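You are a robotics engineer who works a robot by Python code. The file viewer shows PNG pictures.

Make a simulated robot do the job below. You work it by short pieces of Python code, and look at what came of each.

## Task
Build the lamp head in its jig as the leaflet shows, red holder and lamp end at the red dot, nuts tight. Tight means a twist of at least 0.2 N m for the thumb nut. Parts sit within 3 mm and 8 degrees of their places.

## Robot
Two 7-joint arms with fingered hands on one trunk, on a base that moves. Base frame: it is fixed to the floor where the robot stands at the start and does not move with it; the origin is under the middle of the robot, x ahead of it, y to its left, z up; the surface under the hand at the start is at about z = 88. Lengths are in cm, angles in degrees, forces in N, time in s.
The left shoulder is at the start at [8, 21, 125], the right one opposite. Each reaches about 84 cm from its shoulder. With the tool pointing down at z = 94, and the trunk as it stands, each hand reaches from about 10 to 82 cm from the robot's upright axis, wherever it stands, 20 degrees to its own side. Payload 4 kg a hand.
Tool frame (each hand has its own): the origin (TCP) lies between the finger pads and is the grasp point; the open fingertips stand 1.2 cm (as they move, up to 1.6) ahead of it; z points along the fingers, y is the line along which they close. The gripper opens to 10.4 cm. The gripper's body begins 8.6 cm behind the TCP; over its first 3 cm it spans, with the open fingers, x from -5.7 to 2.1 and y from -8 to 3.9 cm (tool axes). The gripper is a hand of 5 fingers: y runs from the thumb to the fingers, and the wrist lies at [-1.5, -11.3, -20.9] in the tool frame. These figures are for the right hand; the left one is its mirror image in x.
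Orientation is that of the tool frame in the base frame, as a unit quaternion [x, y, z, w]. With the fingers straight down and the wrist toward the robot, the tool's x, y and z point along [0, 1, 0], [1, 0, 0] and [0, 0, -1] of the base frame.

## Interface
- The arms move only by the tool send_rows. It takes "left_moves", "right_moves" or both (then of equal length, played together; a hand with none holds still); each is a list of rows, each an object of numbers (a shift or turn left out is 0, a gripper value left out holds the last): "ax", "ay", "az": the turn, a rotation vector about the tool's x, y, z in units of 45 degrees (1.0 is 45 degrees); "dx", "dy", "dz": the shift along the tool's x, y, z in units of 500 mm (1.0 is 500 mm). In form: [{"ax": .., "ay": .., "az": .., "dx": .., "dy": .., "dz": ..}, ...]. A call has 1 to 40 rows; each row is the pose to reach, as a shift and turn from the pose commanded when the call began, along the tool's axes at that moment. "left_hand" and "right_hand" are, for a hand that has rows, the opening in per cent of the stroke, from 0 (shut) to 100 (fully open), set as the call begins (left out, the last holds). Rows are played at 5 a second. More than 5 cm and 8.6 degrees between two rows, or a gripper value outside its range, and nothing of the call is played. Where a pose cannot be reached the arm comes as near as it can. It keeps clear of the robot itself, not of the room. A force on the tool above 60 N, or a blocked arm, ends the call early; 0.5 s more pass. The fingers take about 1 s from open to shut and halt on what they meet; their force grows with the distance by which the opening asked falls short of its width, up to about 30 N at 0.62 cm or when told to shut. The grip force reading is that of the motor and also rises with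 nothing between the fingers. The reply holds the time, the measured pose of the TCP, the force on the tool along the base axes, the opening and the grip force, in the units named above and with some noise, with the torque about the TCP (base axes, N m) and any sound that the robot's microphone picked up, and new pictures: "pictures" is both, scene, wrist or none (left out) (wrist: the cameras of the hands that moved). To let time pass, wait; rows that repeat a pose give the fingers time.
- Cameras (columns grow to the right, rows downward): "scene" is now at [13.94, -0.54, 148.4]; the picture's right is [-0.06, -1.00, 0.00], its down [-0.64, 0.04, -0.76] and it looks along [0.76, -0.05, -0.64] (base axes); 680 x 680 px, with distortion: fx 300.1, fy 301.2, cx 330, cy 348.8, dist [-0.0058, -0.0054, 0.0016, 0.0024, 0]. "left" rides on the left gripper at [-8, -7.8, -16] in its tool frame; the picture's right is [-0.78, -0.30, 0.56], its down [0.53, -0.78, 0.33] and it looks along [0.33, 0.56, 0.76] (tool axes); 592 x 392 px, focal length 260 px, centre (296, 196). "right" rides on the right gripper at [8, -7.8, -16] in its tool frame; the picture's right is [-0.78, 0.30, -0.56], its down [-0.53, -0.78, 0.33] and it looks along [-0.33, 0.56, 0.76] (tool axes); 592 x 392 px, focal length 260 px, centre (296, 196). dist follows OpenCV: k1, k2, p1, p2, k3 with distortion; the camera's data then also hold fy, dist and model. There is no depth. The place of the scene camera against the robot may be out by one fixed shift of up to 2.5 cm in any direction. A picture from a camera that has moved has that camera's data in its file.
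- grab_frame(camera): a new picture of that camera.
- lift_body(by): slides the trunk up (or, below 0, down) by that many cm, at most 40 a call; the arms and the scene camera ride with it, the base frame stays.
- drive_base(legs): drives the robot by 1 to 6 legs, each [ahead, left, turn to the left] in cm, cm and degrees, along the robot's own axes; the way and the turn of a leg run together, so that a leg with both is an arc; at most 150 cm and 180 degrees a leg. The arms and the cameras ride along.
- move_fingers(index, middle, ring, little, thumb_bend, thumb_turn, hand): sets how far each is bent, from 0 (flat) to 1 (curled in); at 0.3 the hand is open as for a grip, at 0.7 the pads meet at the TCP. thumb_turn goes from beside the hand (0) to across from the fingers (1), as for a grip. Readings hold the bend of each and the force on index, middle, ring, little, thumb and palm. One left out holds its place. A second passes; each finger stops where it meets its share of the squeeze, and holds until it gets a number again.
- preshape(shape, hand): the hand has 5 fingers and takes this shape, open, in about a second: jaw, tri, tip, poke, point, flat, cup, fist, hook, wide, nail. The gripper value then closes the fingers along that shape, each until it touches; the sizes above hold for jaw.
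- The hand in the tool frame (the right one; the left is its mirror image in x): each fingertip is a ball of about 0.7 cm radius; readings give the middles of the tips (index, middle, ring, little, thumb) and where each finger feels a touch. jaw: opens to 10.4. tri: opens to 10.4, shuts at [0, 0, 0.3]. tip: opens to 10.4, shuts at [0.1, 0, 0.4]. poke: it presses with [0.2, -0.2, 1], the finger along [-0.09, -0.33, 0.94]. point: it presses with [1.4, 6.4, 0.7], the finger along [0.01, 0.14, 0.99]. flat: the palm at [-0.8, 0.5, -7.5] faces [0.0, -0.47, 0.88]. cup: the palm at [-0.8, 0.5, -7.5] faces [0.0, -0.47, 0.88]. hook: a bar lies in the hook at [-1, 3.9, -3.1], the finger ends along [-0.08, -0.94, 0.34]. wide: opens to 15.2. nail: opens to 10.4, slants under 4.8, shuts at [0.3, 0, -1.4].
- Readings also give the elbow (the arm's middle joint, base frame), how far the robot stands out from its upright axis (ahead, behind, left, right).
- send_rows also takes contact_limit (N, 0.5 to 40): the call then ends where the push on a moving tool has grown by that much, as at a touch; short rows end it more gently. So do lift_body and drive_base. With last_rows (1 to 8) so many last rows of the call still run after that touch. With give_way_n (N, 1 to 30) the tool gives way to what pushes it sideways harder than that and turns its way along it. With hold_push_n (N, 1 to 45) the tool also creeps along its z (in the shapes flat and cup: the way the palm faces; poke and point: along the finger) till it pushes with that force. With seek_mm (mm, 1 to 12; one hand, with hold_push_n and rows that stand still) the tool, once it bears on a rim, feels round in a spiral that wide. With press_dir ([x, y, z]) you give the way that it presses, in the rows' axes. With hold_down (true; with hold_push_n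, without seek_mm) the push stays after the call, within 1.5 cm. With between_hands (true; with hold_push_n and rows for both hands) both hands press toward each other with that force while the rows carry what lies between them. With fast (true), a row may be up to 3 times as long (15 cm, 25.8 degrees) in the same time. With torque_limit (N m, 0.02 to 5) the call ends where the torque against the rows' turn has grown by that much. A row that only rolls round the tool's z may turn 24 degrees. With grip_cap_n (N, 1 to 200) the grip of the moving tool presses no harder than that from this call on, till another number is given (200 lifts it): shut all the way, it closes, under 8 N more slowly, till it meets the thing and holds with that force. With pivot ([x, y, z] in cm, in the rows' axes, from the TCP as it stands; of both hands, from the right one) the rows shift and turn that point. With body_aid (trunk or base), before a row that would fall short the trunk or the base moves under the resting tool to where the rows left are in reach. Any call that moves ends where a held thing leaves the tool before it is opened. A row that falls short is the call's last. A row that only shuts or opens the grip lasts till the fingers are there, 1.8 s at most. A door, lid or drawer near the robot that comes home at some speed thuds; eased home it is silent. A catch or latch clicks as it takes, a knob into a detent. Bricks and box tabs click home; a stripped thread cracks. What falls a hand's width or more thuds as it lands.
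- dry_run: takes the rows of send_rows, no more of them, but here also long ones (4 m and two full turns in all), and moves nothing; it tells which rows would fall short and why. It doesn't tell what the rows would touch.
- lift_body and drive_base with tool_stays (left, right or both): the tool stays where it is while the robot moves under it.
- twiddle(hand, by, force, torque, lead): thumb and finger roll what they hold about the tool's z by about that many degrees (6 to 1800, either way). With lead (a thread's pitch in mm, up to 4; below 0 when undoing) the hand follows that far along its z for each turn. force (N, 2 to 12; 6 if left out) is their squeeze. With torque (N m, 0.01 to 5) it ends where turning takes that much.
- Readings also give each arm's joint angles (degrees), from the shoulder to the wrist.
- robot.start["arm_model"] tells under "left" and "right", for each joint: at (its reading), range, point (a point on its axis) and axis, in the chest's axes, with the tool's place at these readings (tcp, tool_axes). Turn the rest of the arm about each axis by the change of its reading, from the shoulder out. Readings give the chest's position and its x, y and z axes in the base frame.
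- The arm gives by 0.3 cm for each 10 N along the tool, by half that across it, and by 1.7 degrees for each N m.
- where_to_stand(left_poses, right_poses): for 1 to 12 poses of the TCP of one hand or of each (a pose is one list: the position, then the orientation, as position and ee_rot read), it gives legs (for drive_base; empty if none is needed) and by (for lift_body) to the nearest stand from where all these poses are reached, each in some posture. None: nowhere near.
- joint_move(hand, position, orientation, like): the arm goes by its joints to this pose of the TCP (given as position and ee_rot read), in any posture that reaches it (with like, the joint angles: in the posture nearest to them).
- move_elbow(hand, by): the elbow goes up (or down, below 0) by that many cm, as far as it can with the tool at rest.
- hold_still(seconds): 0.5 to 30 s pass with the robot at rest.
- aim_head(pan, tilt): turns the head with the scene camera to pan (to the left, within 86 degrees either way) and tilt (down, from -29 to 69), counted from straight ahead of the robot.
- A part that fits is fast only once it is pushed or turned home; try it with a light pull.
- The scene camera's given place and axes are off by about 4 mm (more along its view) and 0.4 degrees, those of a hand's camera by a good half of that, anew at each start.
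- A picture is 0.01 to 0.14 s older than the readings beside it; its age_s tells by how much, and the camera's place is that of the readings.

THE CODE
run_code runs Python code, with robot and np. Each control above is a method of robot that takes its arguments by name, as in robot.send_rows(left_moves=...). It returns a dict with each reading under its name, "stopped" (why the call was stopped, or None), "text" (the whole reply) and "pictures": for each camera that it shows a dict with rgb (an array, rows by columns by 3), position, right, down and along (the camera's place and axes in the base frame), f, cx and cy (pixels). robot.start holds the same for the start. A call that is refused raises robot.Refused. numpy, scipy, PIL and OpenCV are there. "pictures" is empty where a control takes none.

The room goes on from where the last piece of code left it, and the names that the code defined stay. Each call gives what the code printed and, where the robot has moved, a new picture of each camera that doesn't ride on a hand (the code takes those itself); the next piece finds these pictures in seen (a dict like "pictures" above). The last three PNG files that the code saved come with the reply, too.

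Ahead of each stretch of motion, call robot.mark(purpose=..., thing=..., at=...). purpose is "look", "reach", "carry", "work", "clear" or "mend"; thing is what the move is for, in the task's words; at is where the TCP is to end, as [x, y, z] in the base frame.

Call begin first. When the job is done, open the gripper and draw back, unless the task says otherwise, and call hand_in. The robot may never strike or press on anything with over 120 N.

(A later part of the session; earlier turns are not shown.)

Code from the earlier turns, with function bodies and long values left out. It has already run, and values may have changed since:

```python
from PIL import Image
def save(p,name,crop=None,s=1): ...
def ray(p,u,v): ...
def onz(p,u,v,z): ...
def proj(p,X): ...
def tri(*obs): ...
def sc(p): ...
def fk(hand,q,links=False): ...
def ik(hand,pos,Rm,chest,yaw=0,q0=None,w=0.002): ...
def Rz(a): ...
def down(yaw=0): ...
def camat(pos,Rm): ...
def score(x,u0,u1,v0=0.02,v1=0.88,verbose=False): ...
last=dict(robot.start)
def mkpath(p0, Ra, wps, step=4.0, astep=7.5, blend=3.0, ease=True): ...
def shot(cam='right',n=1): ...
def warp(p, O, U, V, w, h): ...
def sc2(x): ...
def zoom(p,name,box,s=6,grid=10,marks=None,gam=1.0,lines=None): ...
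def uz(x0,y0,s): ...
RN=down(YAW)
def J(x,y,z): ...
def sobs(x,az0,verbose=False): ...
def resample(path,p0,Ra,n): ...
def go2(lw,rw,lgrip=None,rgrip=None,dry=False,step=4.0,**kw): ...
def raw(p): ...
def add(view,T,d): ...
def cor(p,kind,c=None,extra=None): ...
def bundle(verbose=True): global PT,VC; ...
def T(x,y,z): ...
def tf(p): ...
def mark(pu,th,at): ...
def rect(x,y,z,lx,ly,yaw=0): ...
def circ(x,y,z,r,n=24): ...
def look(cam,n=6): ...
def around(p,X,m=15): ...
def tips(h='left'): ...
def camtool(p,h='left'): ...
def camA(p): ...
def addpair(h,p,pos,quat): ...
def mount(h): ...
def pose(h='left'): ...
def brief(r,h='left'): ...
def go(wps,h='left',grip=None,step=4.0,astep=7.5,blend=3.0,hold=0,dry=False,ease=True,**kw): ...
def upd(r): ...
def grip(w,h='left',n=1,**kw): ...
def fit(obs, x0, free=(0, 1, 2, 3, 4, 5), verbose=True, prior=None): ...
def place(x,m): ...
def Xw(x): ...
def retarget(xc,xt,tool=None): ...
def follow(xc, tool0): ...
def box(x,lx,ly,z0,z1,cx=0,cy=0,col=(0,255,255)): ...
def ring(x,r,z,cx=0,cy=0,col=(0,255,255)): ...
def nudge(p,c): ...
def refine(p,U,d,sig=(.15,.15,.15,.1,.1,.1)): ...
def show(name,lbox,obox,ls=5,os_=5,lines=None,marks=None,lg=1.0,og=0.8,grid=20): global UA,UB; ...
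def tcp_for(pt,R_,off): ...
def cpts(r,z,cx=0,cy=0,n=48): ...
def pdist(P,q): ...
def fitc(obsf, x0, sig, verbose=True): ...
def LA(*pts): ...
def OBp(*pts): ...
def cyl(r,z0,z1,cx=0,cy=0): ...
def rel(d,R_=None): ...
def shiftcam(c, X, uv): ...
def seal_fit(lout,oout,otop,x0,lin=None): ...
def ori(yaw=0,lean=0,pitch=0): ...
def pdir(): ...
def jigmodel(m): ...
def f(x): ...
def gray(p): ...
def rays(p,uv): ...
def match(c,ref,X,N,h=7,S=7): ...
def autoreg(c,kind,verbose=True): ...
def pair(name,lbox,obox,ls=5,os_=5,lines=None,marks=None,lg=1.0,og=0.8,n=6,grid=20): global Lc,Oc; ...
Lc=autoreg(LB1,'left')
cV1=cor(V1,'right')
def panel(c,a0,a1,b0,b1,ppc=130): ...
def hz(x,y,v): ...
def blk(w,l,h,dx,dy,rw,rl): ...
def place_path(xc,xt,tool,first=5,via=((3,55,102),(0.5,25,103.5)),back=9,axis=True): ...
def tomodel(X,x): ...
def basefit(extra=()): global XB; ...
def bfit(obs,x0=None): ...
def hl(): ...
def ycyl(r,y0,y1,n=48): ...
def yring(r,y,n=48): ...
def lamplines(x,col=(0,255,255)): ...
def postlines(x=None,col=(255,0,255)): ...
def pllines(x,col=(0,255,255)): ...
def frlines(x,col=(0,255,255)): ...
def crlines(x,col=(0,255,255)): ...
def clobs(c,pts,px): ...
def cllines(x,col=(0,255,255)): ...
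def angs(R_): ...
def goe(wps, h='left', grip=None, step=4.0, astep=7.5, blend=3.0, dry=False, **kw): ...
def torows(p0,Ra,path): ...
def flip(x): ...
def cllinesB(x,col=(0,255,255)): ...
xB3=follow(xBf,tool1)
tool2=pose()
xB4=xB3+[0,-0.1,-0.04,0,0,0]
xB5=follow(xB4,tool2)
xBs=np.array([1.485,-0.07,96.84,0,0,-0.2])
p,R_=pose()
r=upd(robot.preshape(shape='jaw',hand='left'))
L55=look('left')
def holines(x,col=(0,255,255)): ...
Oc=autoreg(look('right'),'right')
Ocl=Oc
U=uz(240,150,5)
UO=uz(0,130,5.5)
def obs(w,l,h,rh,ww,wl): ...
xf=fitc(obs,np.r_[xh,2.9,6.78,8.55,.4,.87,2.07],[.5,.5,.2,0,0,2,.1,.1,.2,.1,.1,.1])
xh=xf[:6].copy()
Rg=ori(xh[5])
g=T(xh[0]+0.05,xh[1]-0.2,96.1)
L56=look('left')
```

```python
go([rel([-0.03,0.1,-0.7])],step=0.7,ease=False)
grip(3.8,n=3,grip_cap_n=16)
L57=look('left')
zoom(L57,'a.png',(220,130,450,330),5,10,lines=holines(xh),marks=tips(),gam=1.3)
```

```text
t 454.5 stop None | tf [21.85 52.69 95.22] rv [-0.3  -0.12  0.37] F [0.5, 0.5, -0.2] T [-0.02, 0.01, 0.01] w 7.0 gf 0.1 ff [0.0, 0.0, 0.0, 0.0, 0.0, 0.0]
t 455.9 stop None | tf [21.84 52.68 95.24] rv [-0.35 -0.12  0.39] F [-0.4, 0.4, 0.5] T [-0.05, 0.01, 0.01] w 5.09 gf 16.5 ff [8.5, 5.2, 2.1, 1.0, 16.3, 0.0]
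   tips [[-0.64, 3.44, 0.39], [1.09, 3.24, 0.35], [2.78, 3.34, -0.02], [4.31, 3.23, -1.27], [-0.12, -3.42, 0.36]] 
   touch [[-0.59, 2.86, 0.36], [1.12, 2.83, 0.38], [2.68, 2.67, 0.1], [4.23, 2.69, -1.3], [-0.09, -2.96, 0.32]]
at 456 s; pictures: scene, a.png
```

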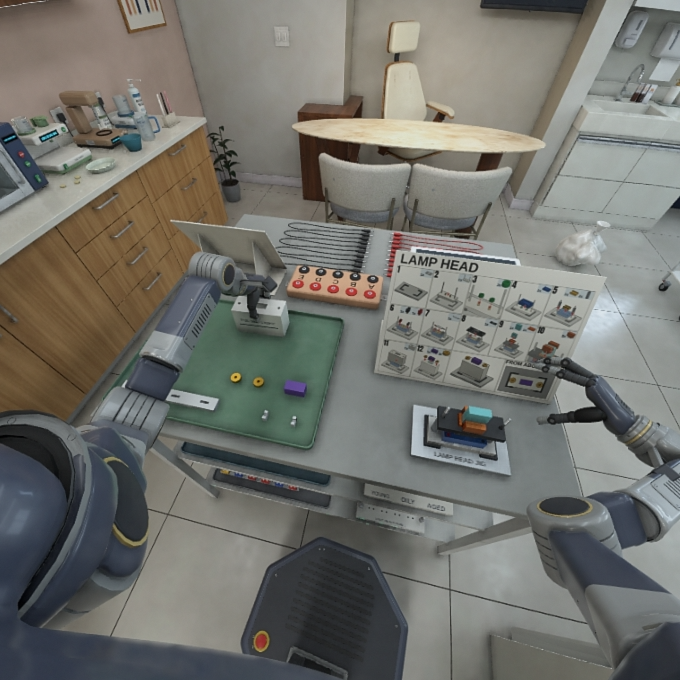

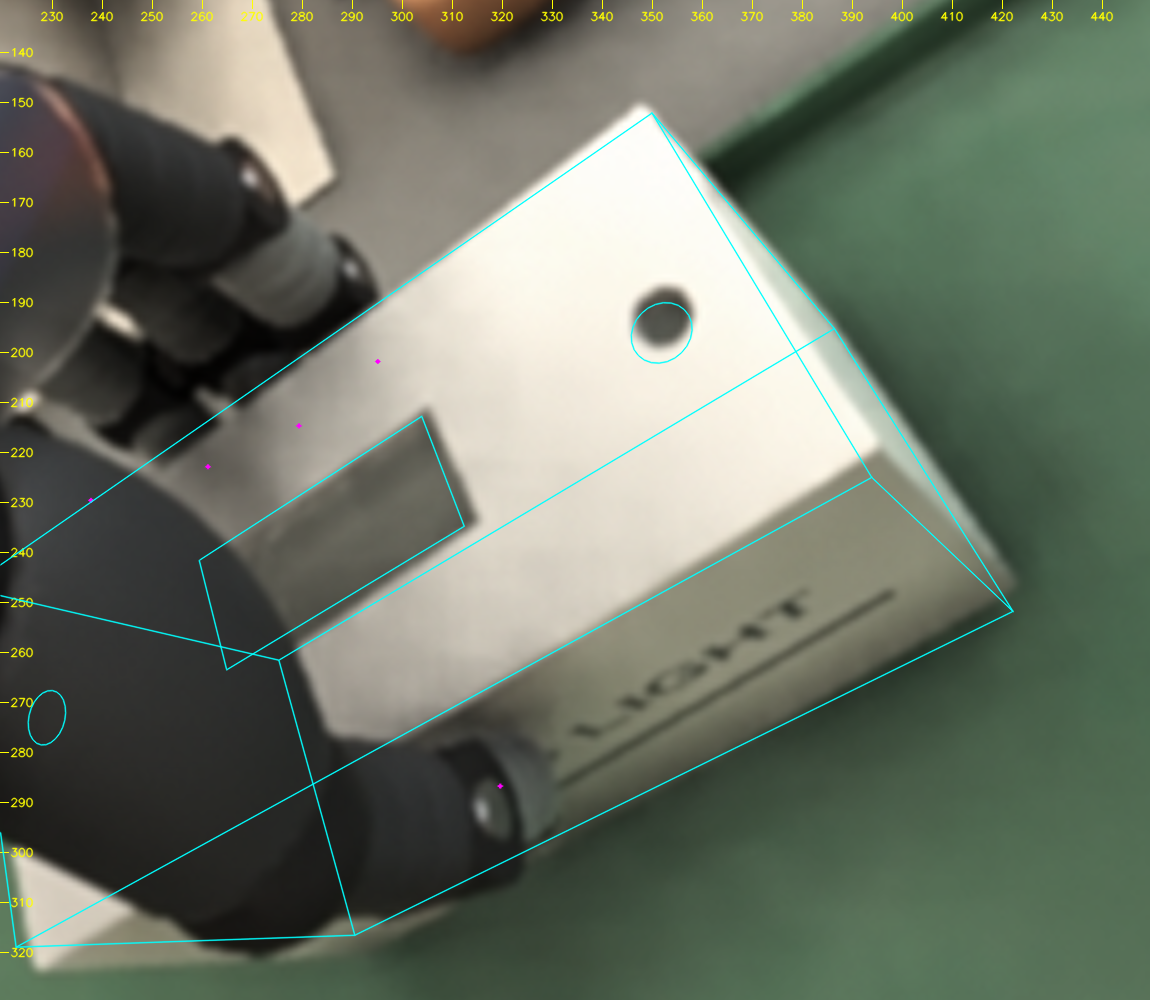

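```python
U=uz(220,130,5)
w,l,h,ww,wl=2.91,6.81,8.28,.87,2.06
xh0=fitc(clobs(L57,[[w,-l,0],[-w,-l,0],[-w,-l,-h],[ww,-wl,0],[-ww,-wl,0],[0,-5.5,0],[-w,l,0]],[U(*q) for q in[(640,100),(883,447),(1018,580),(429,405),(479,522),(662,316),(37,972)]]),xh,[.5,.5,.1,1,1,4])
tool0=pose();p,R_=tool0
xt=np.array([-0.4,-0.07,110.7,0,0,-0.1])
g,Rg=retarget(xh0,xt,tool0);print(tf(g),angs(Rg))
mark('carry','housing',g-[0,0,11.3])
go([(p+[0,0,6],R_),(T(4,40,108),Rg),(T(tf(g)[0],20,110.3),Rg),(T(tf(g)[0],6,110.3),Rg),(g,Rg)],blend=4,step=3.5)
xh1=follow(xh0,tool0);print(xh1)
def holines(x,col=(0,255,255)):
    return box(x,5.82,13.62,-8.28,0,col=col)+ring(x,.4,0,0,5.5,col)+ring(x,.4,0,0,-5.5,col)+box(x,1.74,4.12,0,0,col=col)[:1]
pair('a.png',(215,130,450,335),(0,0,200,260),ls=4,os_=4,lines=lambda:holines(xh1),lg=1.2,og=0.8,grid=20)
```

```text
fit [21.82 52.83 96.71 -0.33 -0.52  3.03] 
 sd [0.02 0.01 0.04 0.19 0.23 0.16] 
 res [[0.5, -0.1, 0.2, -0.2, -0.1, 0.1, -0.7, 1.8, -1.1, -0.4, 0.0, 0.1, 0.2, 0.0]]
[ -0.4   -0.22 109.23] [-2.75 -0.03  0.4 ]
t 461.2 stop None | tf [ -0.45  -0.01 109.3 ] rv [ 0.14  0.47 -2.87] F [0.3, 0.1, -1.6] T [-0.01, 0.01, 0.0] w 5.02 gf 16.3 ff [7.0, 4.6, 2.6, 1.5, 15.8, 0.0]
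[ -0.45   0.13 110.77   0.16   0.06  -0.23]
left reg n 17 [0.06 0.05 0.1  0.11 0.04 0.22] med err 0.15 max 0.6
right reg n 32 [-0.09  0.14  0.13 -0.15  0.03  0.02] med err 0.08 max 0.6
at 461 s; pictures: scene, a.png
```

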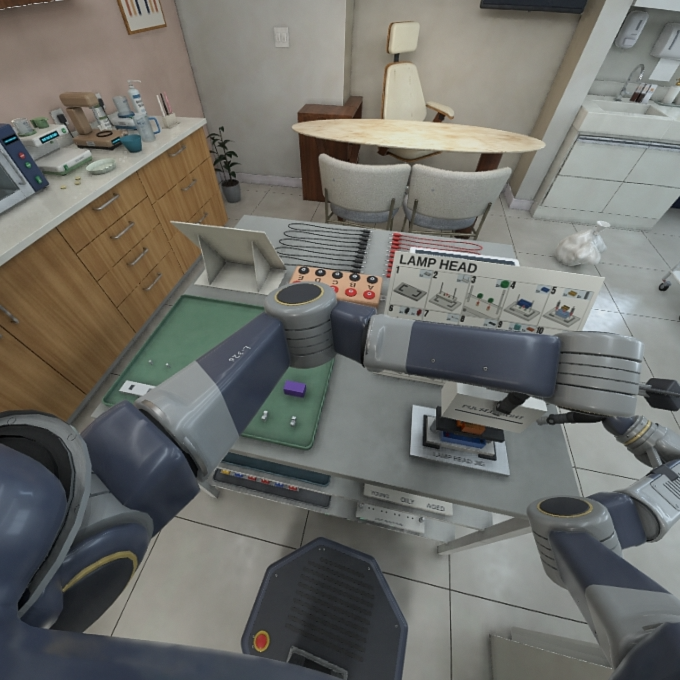

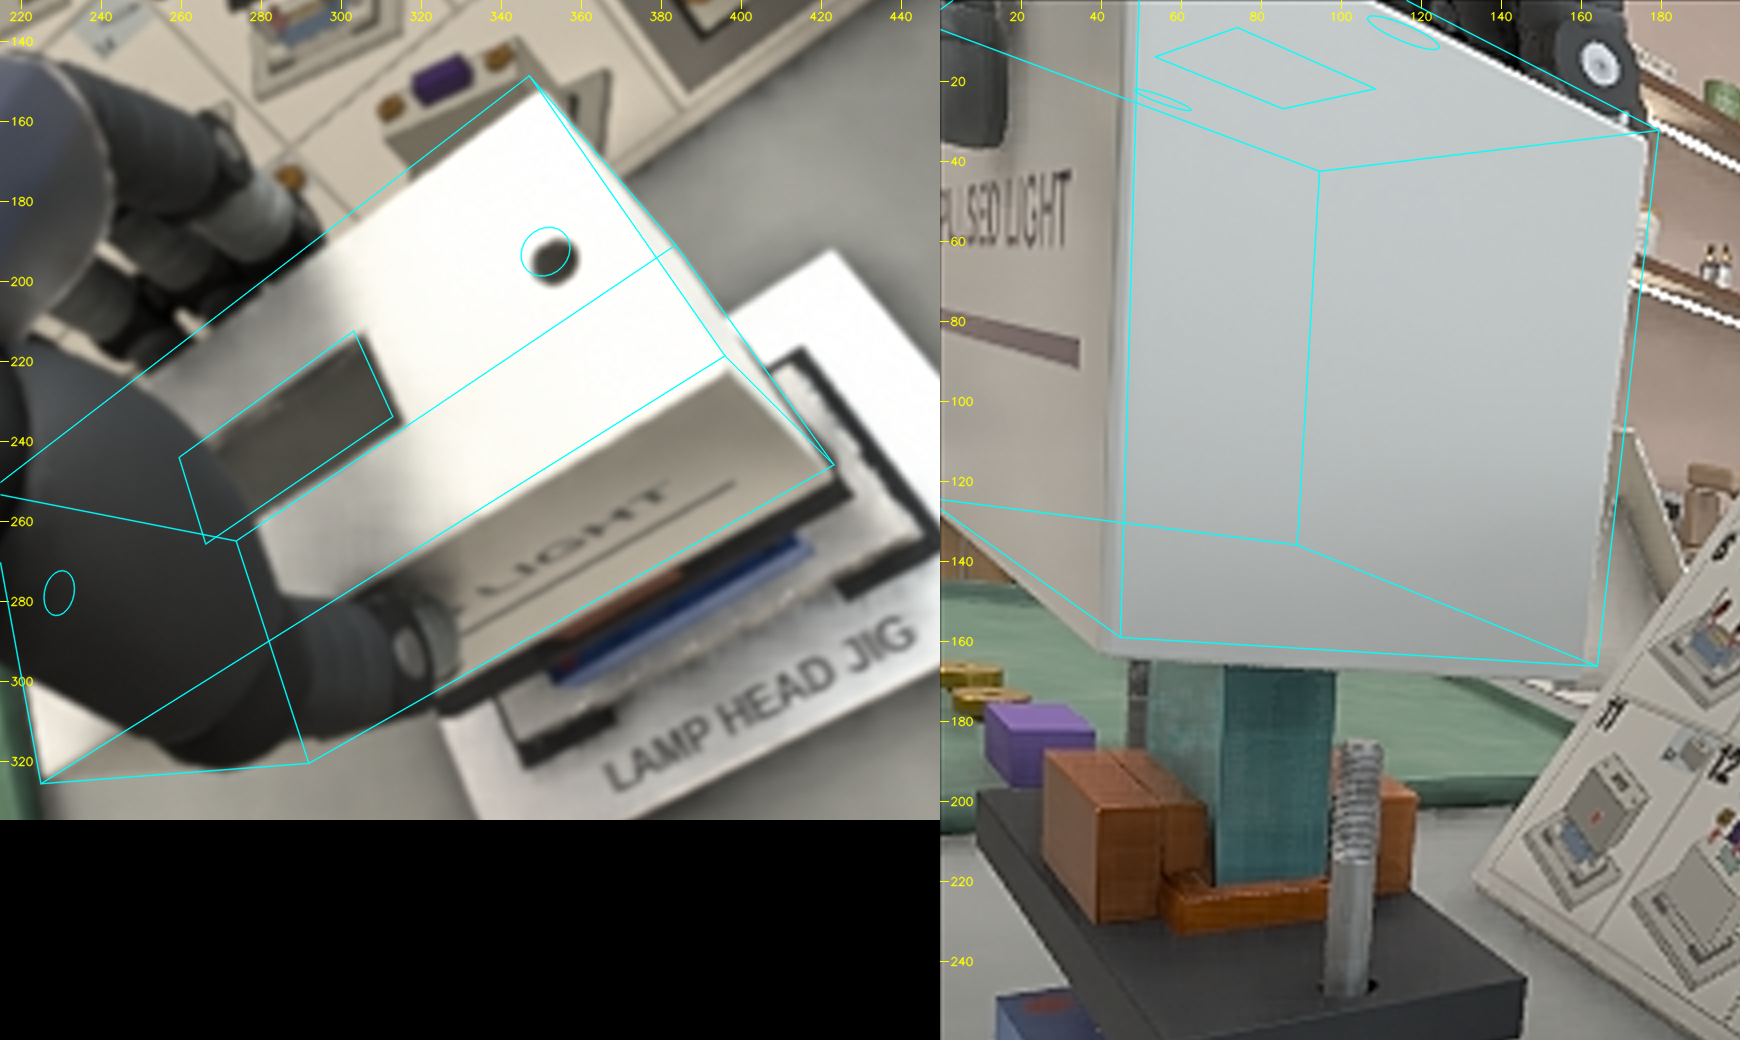

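```python
def obs(w,l,h):
    return [(Lc,[[w,-l,0],[-w,-l,0],[-w,-l,-h],[.87,-2.06,0],[-.87,-2.06,0],[0,-5.5,0],[-w,l,0]],[UA(*q) for q in[(541,90),(731,370),(838,476),(362,333),(403,426),(554,261),(42,785)]],'p'),
       (Lc,[[-w,-l,0],[-w,l,0]],[UA(600,447),UA(380,580)],'c'),(Lc,[[w,-l,0],[w,l,0]],[UA(400,195),UA(170,372)],'c'),
       (Oc,[[-w,-l,-h],[w,-l,-h],[w,-l,0]],[UB(1105,655),UB(1587,681),UB(1648,140)],'p'),
       (Oc,[[-w,-l,-h],[-w,-l,0]],[UB(1108,500),UB(1122,100)],'c'),(Oc,[[-w,-l,-h],[-w,l,-h]],[UB(945,522),UB(1030,593)],'c'),(Oc,[[w,-l,0],[-w,-l,0]],[UB(1380,0),UB(1530,78)],'c')]
xf=fitc(obs,np.r_[xh1,2.91,6.81,8.28],[.5,.5,.5,3,3,3,.05,.05,.1])
tool1=pose();xhf=xf[:6].copy();hh=xf[8]
g1,R1=retarget(xhf,[-0.39,-0.07,110.0,0,0,-0.15],tool1)
g2,R2=retarget(xhf,[-0.39,-0.07,99.5+hh,0,0,-0.15],tool1)
go([(g1,R1),(g2,R2)],step=0.6,astep=1,blend=0.3,contact_limit=3)
xh2=follow(xhf,tool1);print(xh2)
def holines(x,col=(0,255,255)):
    return box(x,2*xf[6],2*xf[7],-hh,0,col=col)+ring(x,.4,0,0,5.5,col)+ring(x,.4,0,0,-5.5,col)+box(x,1.74,4.12,0,0,col=col)[:1]
HW,HL=xf[6],xf[7]
pair('a.png',(215,130,450,335),(0,40,200,300),ls=4,os_=4,lines=lambda:holines(xh2),lg=1.2,og=0.8,grid=20)
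```

```text
fit [ -0.54   0.12 110.61   0.54   0.13  -0.66   2.88   6.83   8.32] 
 sd [0.02 0.02 0.03 0.19 0.11 0.14 0.01 0.02 0.02] 
 res [[0.0, -1.0, 0.6, -1.1, -0.2, -0.7, -0.1, 1.2, -0.7, -0.4, 0.0, 0.1, 0.5, -0.2], [-0.1, 0.0], [-0.7, -1.8], [-0.2, -0.0, -0.8, -0.3, -0.2, -0.4], [-0.2, 0.3], [0.3, 0.1], [1.0, 0.4]]
t 463.0 stop None | tf [ -0.34  -0.38 106.36] rv [-0.18  0.02 -2.37] F [0.0, 0.2, -1.6] T [0.03, -0.01, -0.01] w 5.01 gf 15.4 ff [7.2, 4.8, 2.1, 1.6, 15.6, 0.1]
[ -0.44  -0.24 107.68   0.21  -0.32  -0.16]
left reg n 18 [0.03 0.03 0.13 0.03 0.08 0.19] med err 0.16 max 1.1
right reg n 32 [-0.09  0.14  0.12 -0.15  0.03  0.03] med err 0.1 max 0.7
at 463 s; pictures: scene, a.png
```

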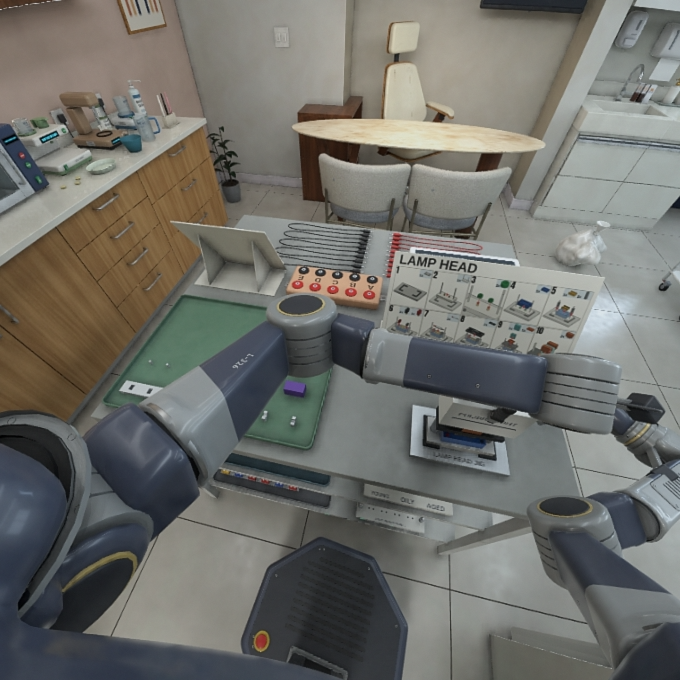

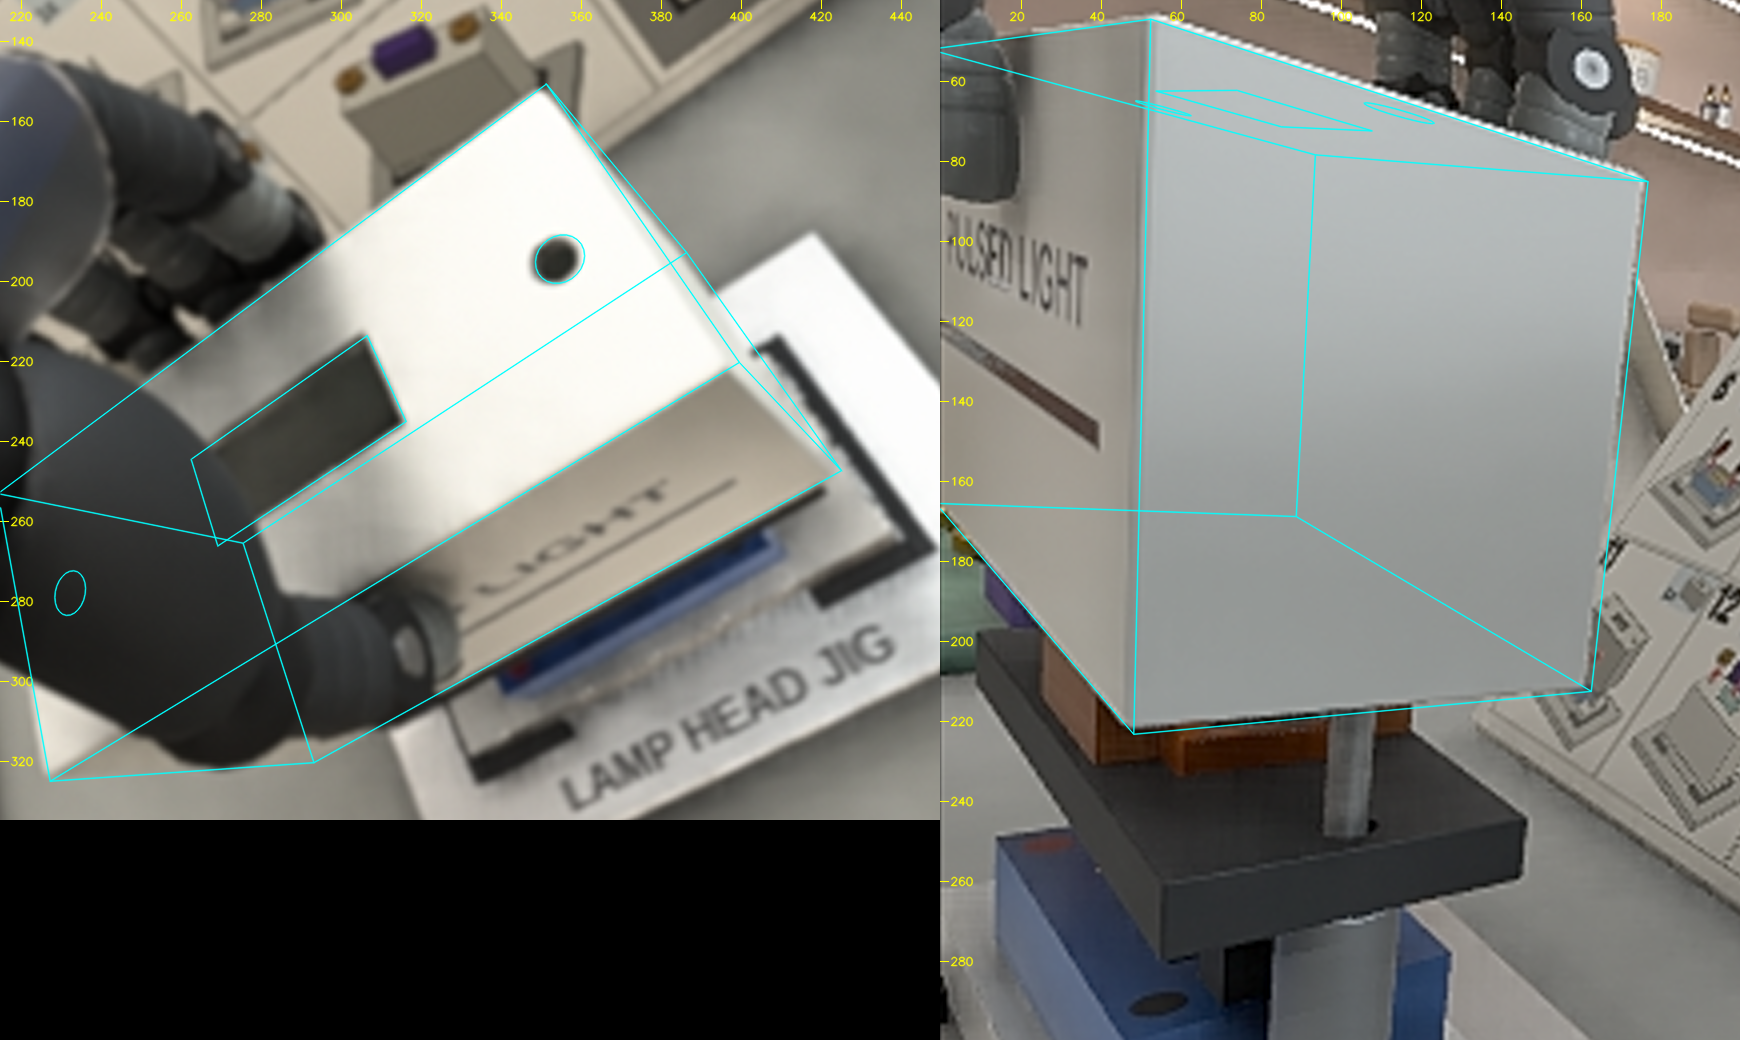

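```python
tool2=pose();xh3=xh2+[0,0.1,0.03,0,0,0]
g1,R1=retarget(xh3,[-0.39,-0.07,107.0,0,0,-0.15],tool2)
g2,R2=retarget(xh3,[-0.39,-0.07,102.5,0,0,-0.15],tool2)
go([(g1,R1),(g2,R2)],step=0.35,astep=1,blend=0.3,contact_limit=3)
xh4=follow(xh3,tool2);print(xh4)
xcs=np.array([-0.42,-0.08,97.25,0,0,-0.3])
pair('a.png',(245,140,430,300),(0,100,200,330),ls=5,os_=4,lines=lambda:holines(xh4)+crlines(xcs,(255,0,255))[1:2],lg=1.0,og=0.8,grid=20)
```

```text
t 466.7 stop None | tf [ -0.29  -0.2  101.04] rv [-0.59  0.52 -2.43] F [0.6, -0.7, -1.9] T [0.01, -0.01, 0.0] w 5.01 gf 16.1 ff [8.0, 4.8, 2.5, 1.0, 16.4, 0.0]
[ -0.38   0.06 102.38  -0.19   0.19  -0.22]
left reg n 16 [0.05 0.09 0.16 0.05 0.04 0.  ] med err 0.14 max 0.6
right reg n 32 [-0.09  0.15  0.12 -0.16  0.04  0.03] med err 0.09 max 1.0
at 467 s; pictures: scene, a.png
```

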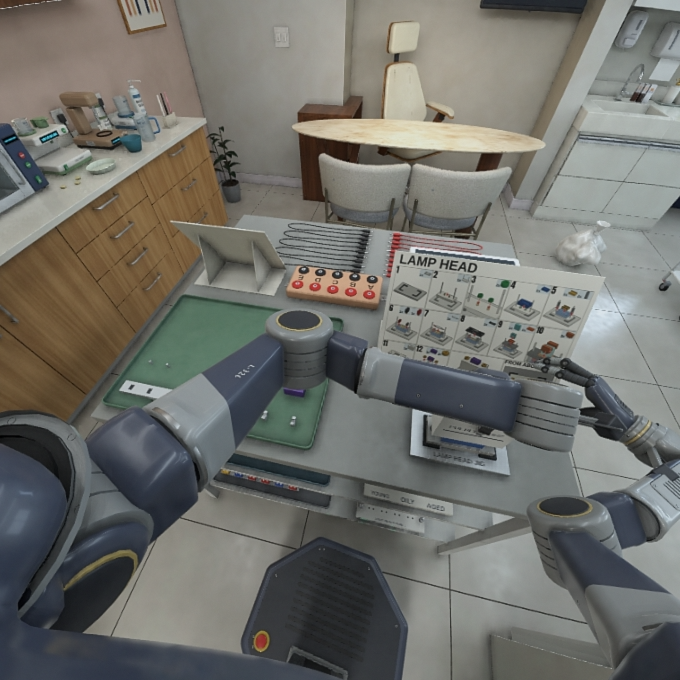

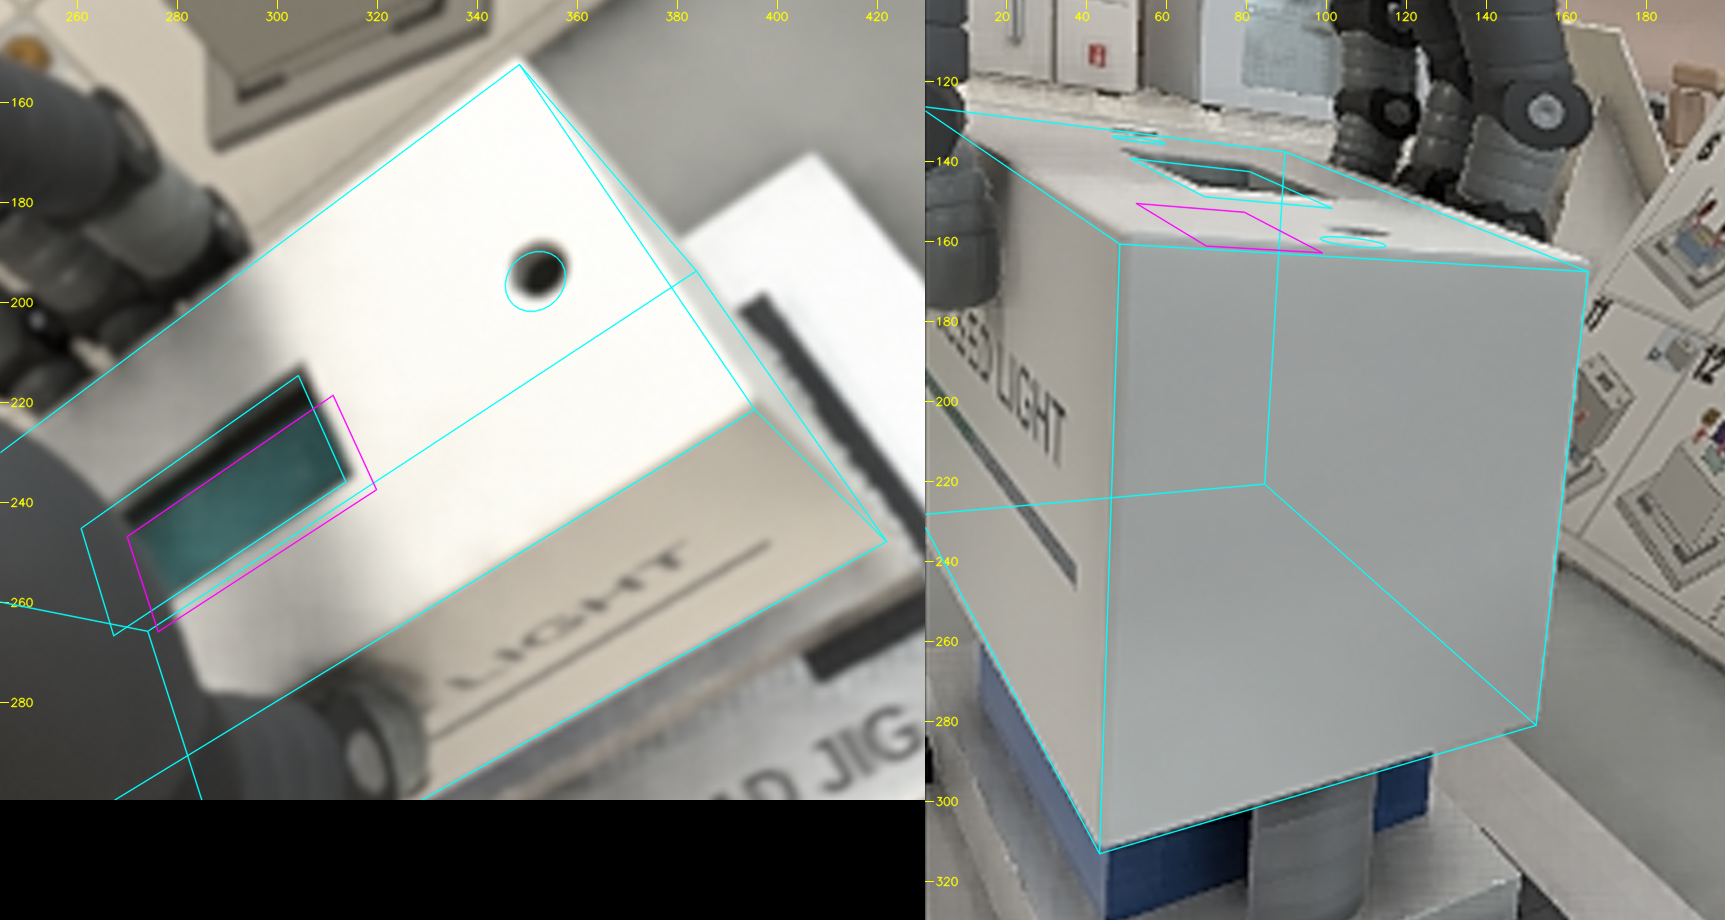

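```python
def obs():
    w,l,h=HW,HL,hh
    return [(Lc,[[w,-l,0],[-w,-l,0],[.87,-2.06,0],[-.87,-2.06,0],[0,-5.5,0]],[UA(*q) for q in[(521,56),(758,401),(302,362),(356,475),(539,269)]],'p'),
       (Lc,[[w,-l,0],[w,l,0]],[UA(400,146),UA(100,372)],'c'),
       (Oc,[[-w,-l,-h],[w,-l,-h],[w,-l,0],[0,-5.5,0],[0,5.5,0],[-.87,2.06,0]],[UB(*q) for q in[(1101,848),(1535,722),(1589,264),(1358,232),(1135,131),(1119,149)]],'p'),
       (Oc,[[-w,-l,-h],[-w,-l,0]],[UB(1123,300),UB(1110,650)],'c'),(Oc,[[-w,-l,-h],[-w,l,-h]],[UB(945,558),UB(1030,722)],'c')]
xf2=fitc(obs,xh4,[.5,.5,.5,3,3,3])
UO=uz(0,130,5.5)
xcs=fitc(lambda:[(Ocl,[[-.79,-1.97,4.36],[.79,-1.97,4.36],[-.79,1.97,4.36]],[UO(395,184),UO(551,187),UO(295,118)],'p')],xcs,[.2,.03,.1,0,0,1])
for s,q in((1,(281,123)),(-1,(584,310))):
    o,d=ray(Ocl,*UO(*q));a_=tf(o);b_=tf(o+d)-a_;y=-0.07+s*5.5;print(a_+b_*(y-a_[1])/b_[1], tf(place(xf2,[[0,s*5.5,0]])[0]))
```

```text
fit [ -0.43  -0.07 102.55   0.05   0.3    0.22] 
 sd [0.01 0.02 0.01 0.16 0.11 0.1 ] 
 res [[0.0, -0.3, 0.9, -0.6, -0.5, 1.3, -1.6, 0.0, -0.1, 0.4], [-0.0, 0.1], [0.0, 0.1, 0.7, -0.5, 0.9, 0.2, -0.2, 0.5, 0.1, -0.1, 2.3, 0.0], [0.3, 0.3], [1.3, -0.1]]
fit [-0.39 -0.08 97.23  0.    0.   -0.04] 
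 sd [0.02 0.03 0.02 0.   0.   0.37] 
 res [[-0.2, -0.9, 0.3, 0.2, -0.0, 0.2]]
[ -0.53   5.43 100.96] [ -0.45   5.43 102.55]
[ -0.45  -5.57 100.9 ] [ -0.4   -5.57 102.55]
at 467 s; pictures: none, as the robot has not moved
```

```python
tool3=pose();xh5=xf2.copy()
g2,R2=retarget(xh5,[-0.42,-0.08,99.25,0,0,0.15],tool3)
go([(g2,R2)],step=0.22,astep=1,ease=False,contact_limit=3.5)
xh6=follow(xh5,tool3);print(xh6)
pair('a.png',(245,140,430,300),(0,130,200,392),ls=5,os_=3.5,lines=lambda:holines(np.array([-0.42,-0.08,99.39,0,0,0.15])),lg=1.0,og=0.8,grid=20)
```

```text
t 470.6 stop stopped in row 15 (left hand): the force on the tool changed by as much as was asked; the commanded pose now lies on the row's line, as far along as the tool got | tf [-0.27 -0.35 98.07] rv [-0.66  0.55 -2.34] F [-0.5, 0.4, 0.4] T [0.03, -0.01, -0.04] w 4.99 gf 15.9 ff [7.5, 4.5, 2.0, 1.7, 15.6, 0.1]
   > stopped in row 15 (left hand): the force on the tool changed by as much as was asked; the commanded pose now lies on the row's line, as far along as the tool got
[-0.4  -0.22 99.59 -0.03  0.33  0.3 ]
left reg n 16 [0.09 0.05 0.21 0.03 0.04 0.14] med err 0.12 max 0.7
right reg n 32 [-0.09  0.15  0.13 -0.16  0.04  0.03] med err 0.09 max 0.5
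at 471 s; pictures: scene, a.png
```

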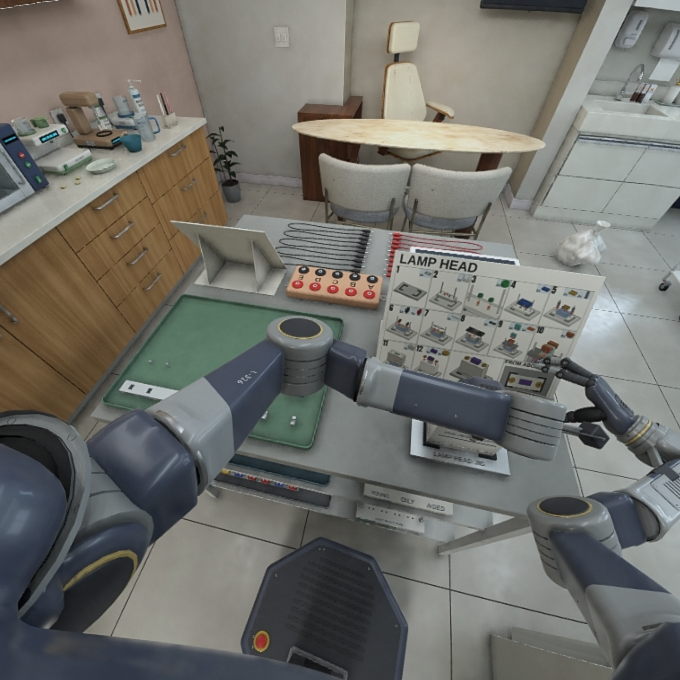

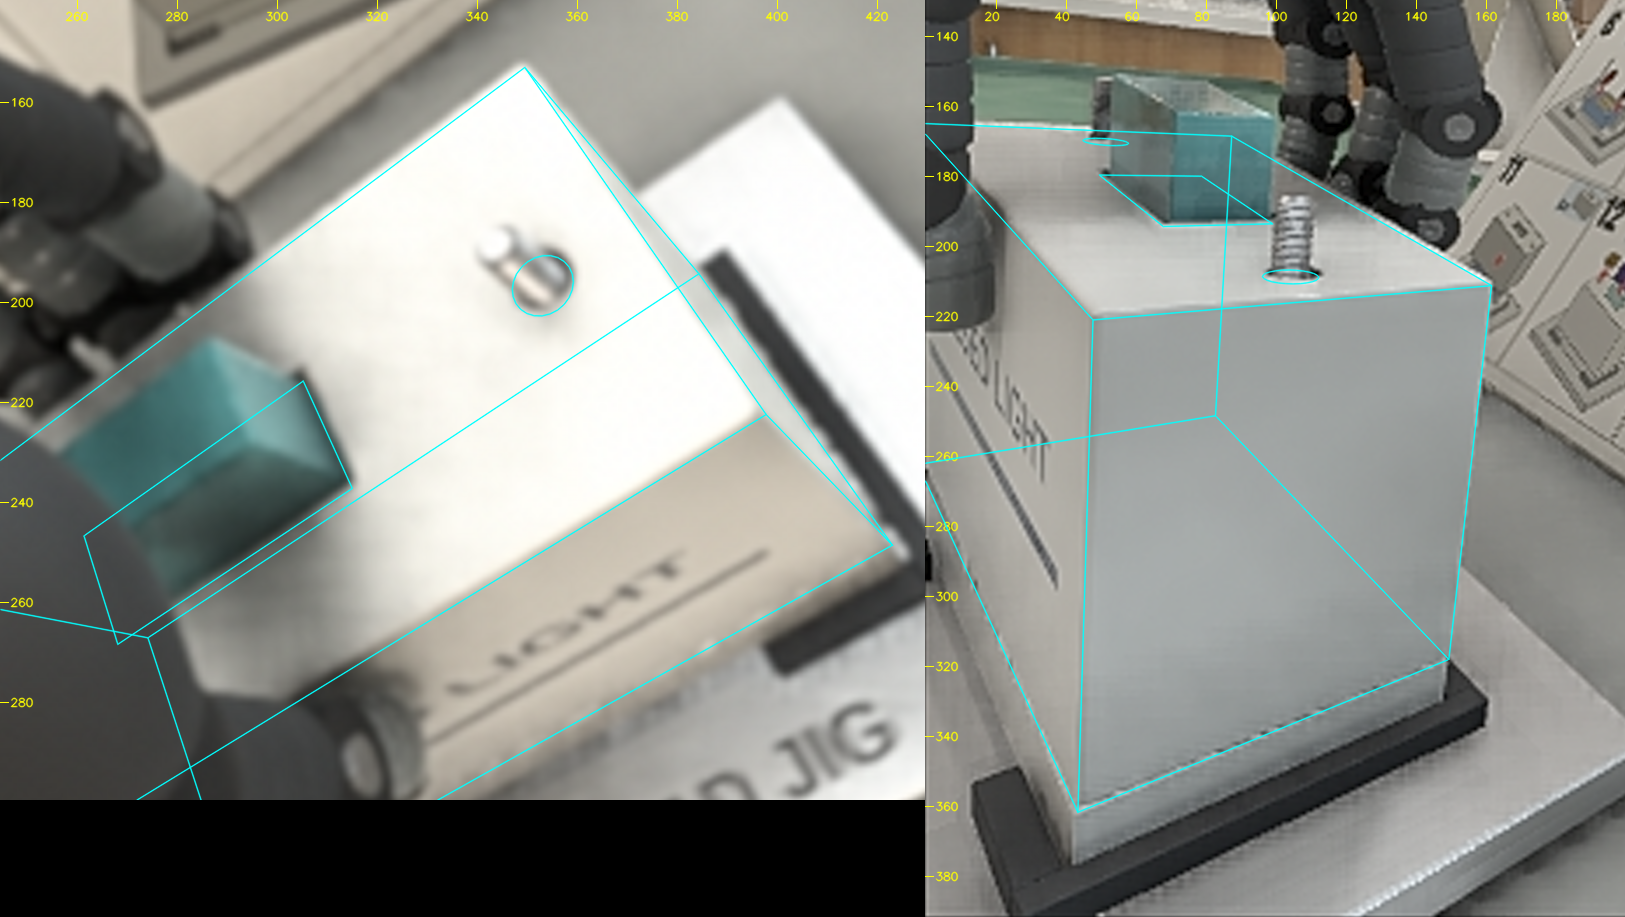

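```python
p,R_=pose()
mark('clear','housing',p+[0,0,6.5])
grip(7.2,n=1)
go([(p+[0,0,5.6],R_),(T(0,7,104.5),RN)],step=3.0,blend=1.5)
g=T(3.31,47.33,89.7)
mark('reach','thumb nut',g)
go([(T(1.5,32,102),RN),(T(3.2,46,97),RN),(T(3.31,47.33,93.0),RN)],blend=5)
r=upd(robot.preshape(shape='tip',hand='left'));brief(r)
L58=look('left')
zoom(L58,'a.png',(230,150,440,340),6,10,lines=ring(np.array([3.31,47.33,89.8,0,0,0]),1.4,0)+ring(np.array([3.3,53.34,89.8,0,0,0]),1.4,0))
Oc=autoreg(look('right'),'right');Oho=Oc;zoom(Oc,'b.png',(0,135,170,240),9,10,gam=0.9)
```

```text
t 471.9 stop None | tf [-0.28 -0.31 97.99] rv [-0.74  0.47 -2.38] F [-0.3, 0.8, 0.1] T [0.02, -0.02, 0.02] w 7.28 gf 0.0 ff [0.1, 0.0, 0.0, 0.0, 0.0, 0.0]
   tips [[-0.63, 4.31, 0.35], [1.1, 4.23, 0.34], [2.77, 4.31, 0.05], [4.27, 4.53, -1.29], [0.05, -4.47, 0.24]] 
   touch None
t 473.5 stop None | tf [ -0.14   6.93 104.53] rv [ 0.06  0.06 -0.15] F [0.1, -0.5, -0.6] T [-0.02, 0.01, -0.02] w 7.27 gf 0.1 ff [0.1, 0.1, 0.0, 0.0, 0.0, 0.0]
t 477.1 stop None | tf [ 3.46 47.45 93.02] rv [ 0.05 -0.14  0.09] F [-0.7, -0.9, -0.6] T [0.0, 0.02, -0.02] w 7.27 gf 0.0 ff [0.0, 0.0, 0.0, 0.0, 0.1, 0.0]
t 478.0 stop None | tf [ 3.46 47.42 93.02] rv [ 0.04 -0.15  0.05] F [0.5, 0.3, 0.8] T [0.0, 0.02, -0.01] w 9.02 gf 0.1 ff [0.0, 0.0, 0.1, 0.1, 0.0, 0.0]
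right reg n 32 [-0.17  0.25 -0.06 -0.09 -0.06  0.01] med err 0.04 max 0.1
at 484 s; pictures: scene, a.png, b.png
```

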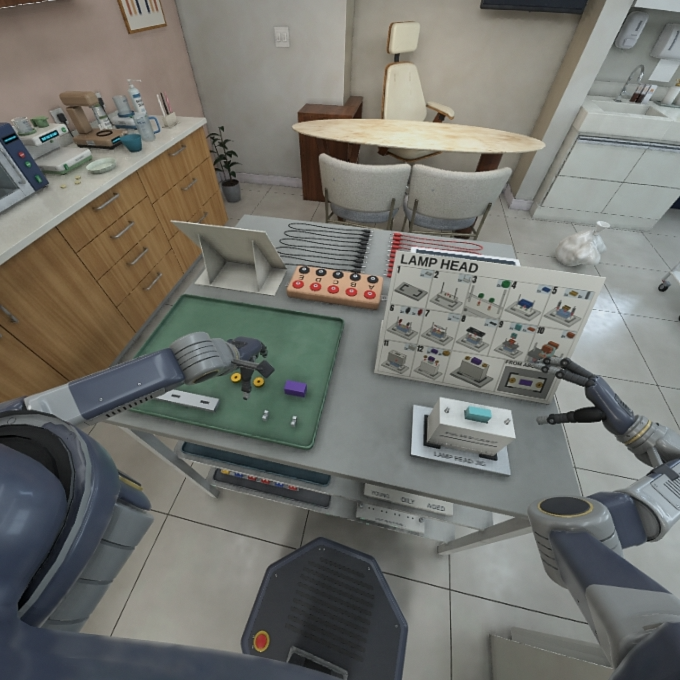

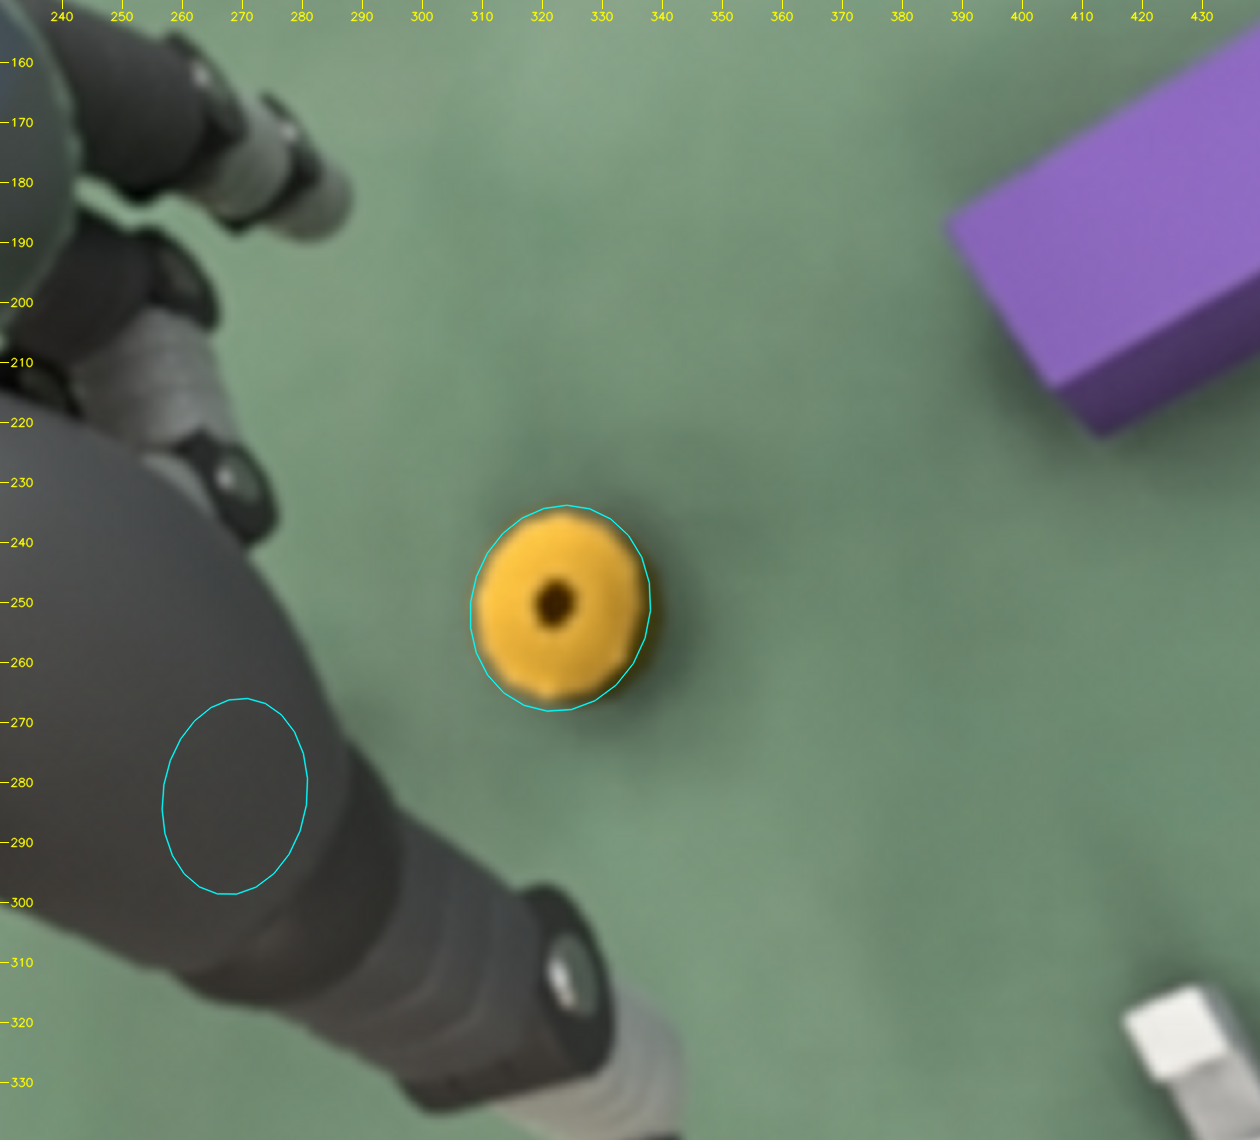

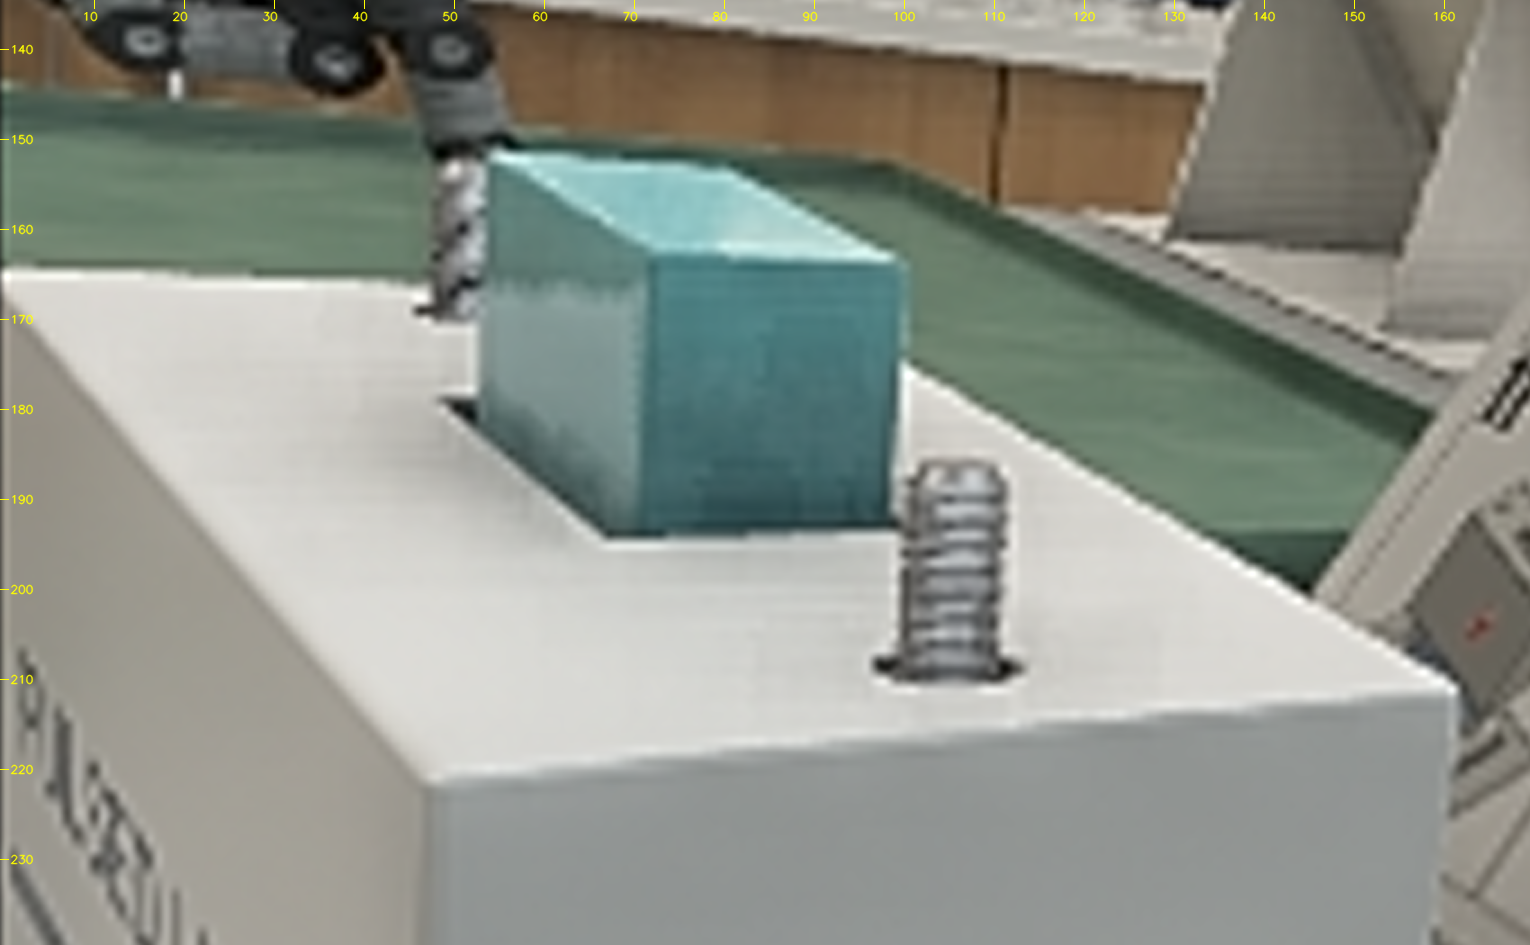

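```python
i1=zoom(L58,None,(298,225,350,277),14,10,gam=0.6);i2=zoom(Ocl,None,(0,155,52,207),14,10,gam=0.8)
Image.fromarray(np.hstack([i1,i2])).save('a.png')
Image.fromarray(panel(cV1,0.2,0.65,0.0,0.33,75)).save('b.png')
```

```text
at 484 s; pictures: a.png, b.png
```

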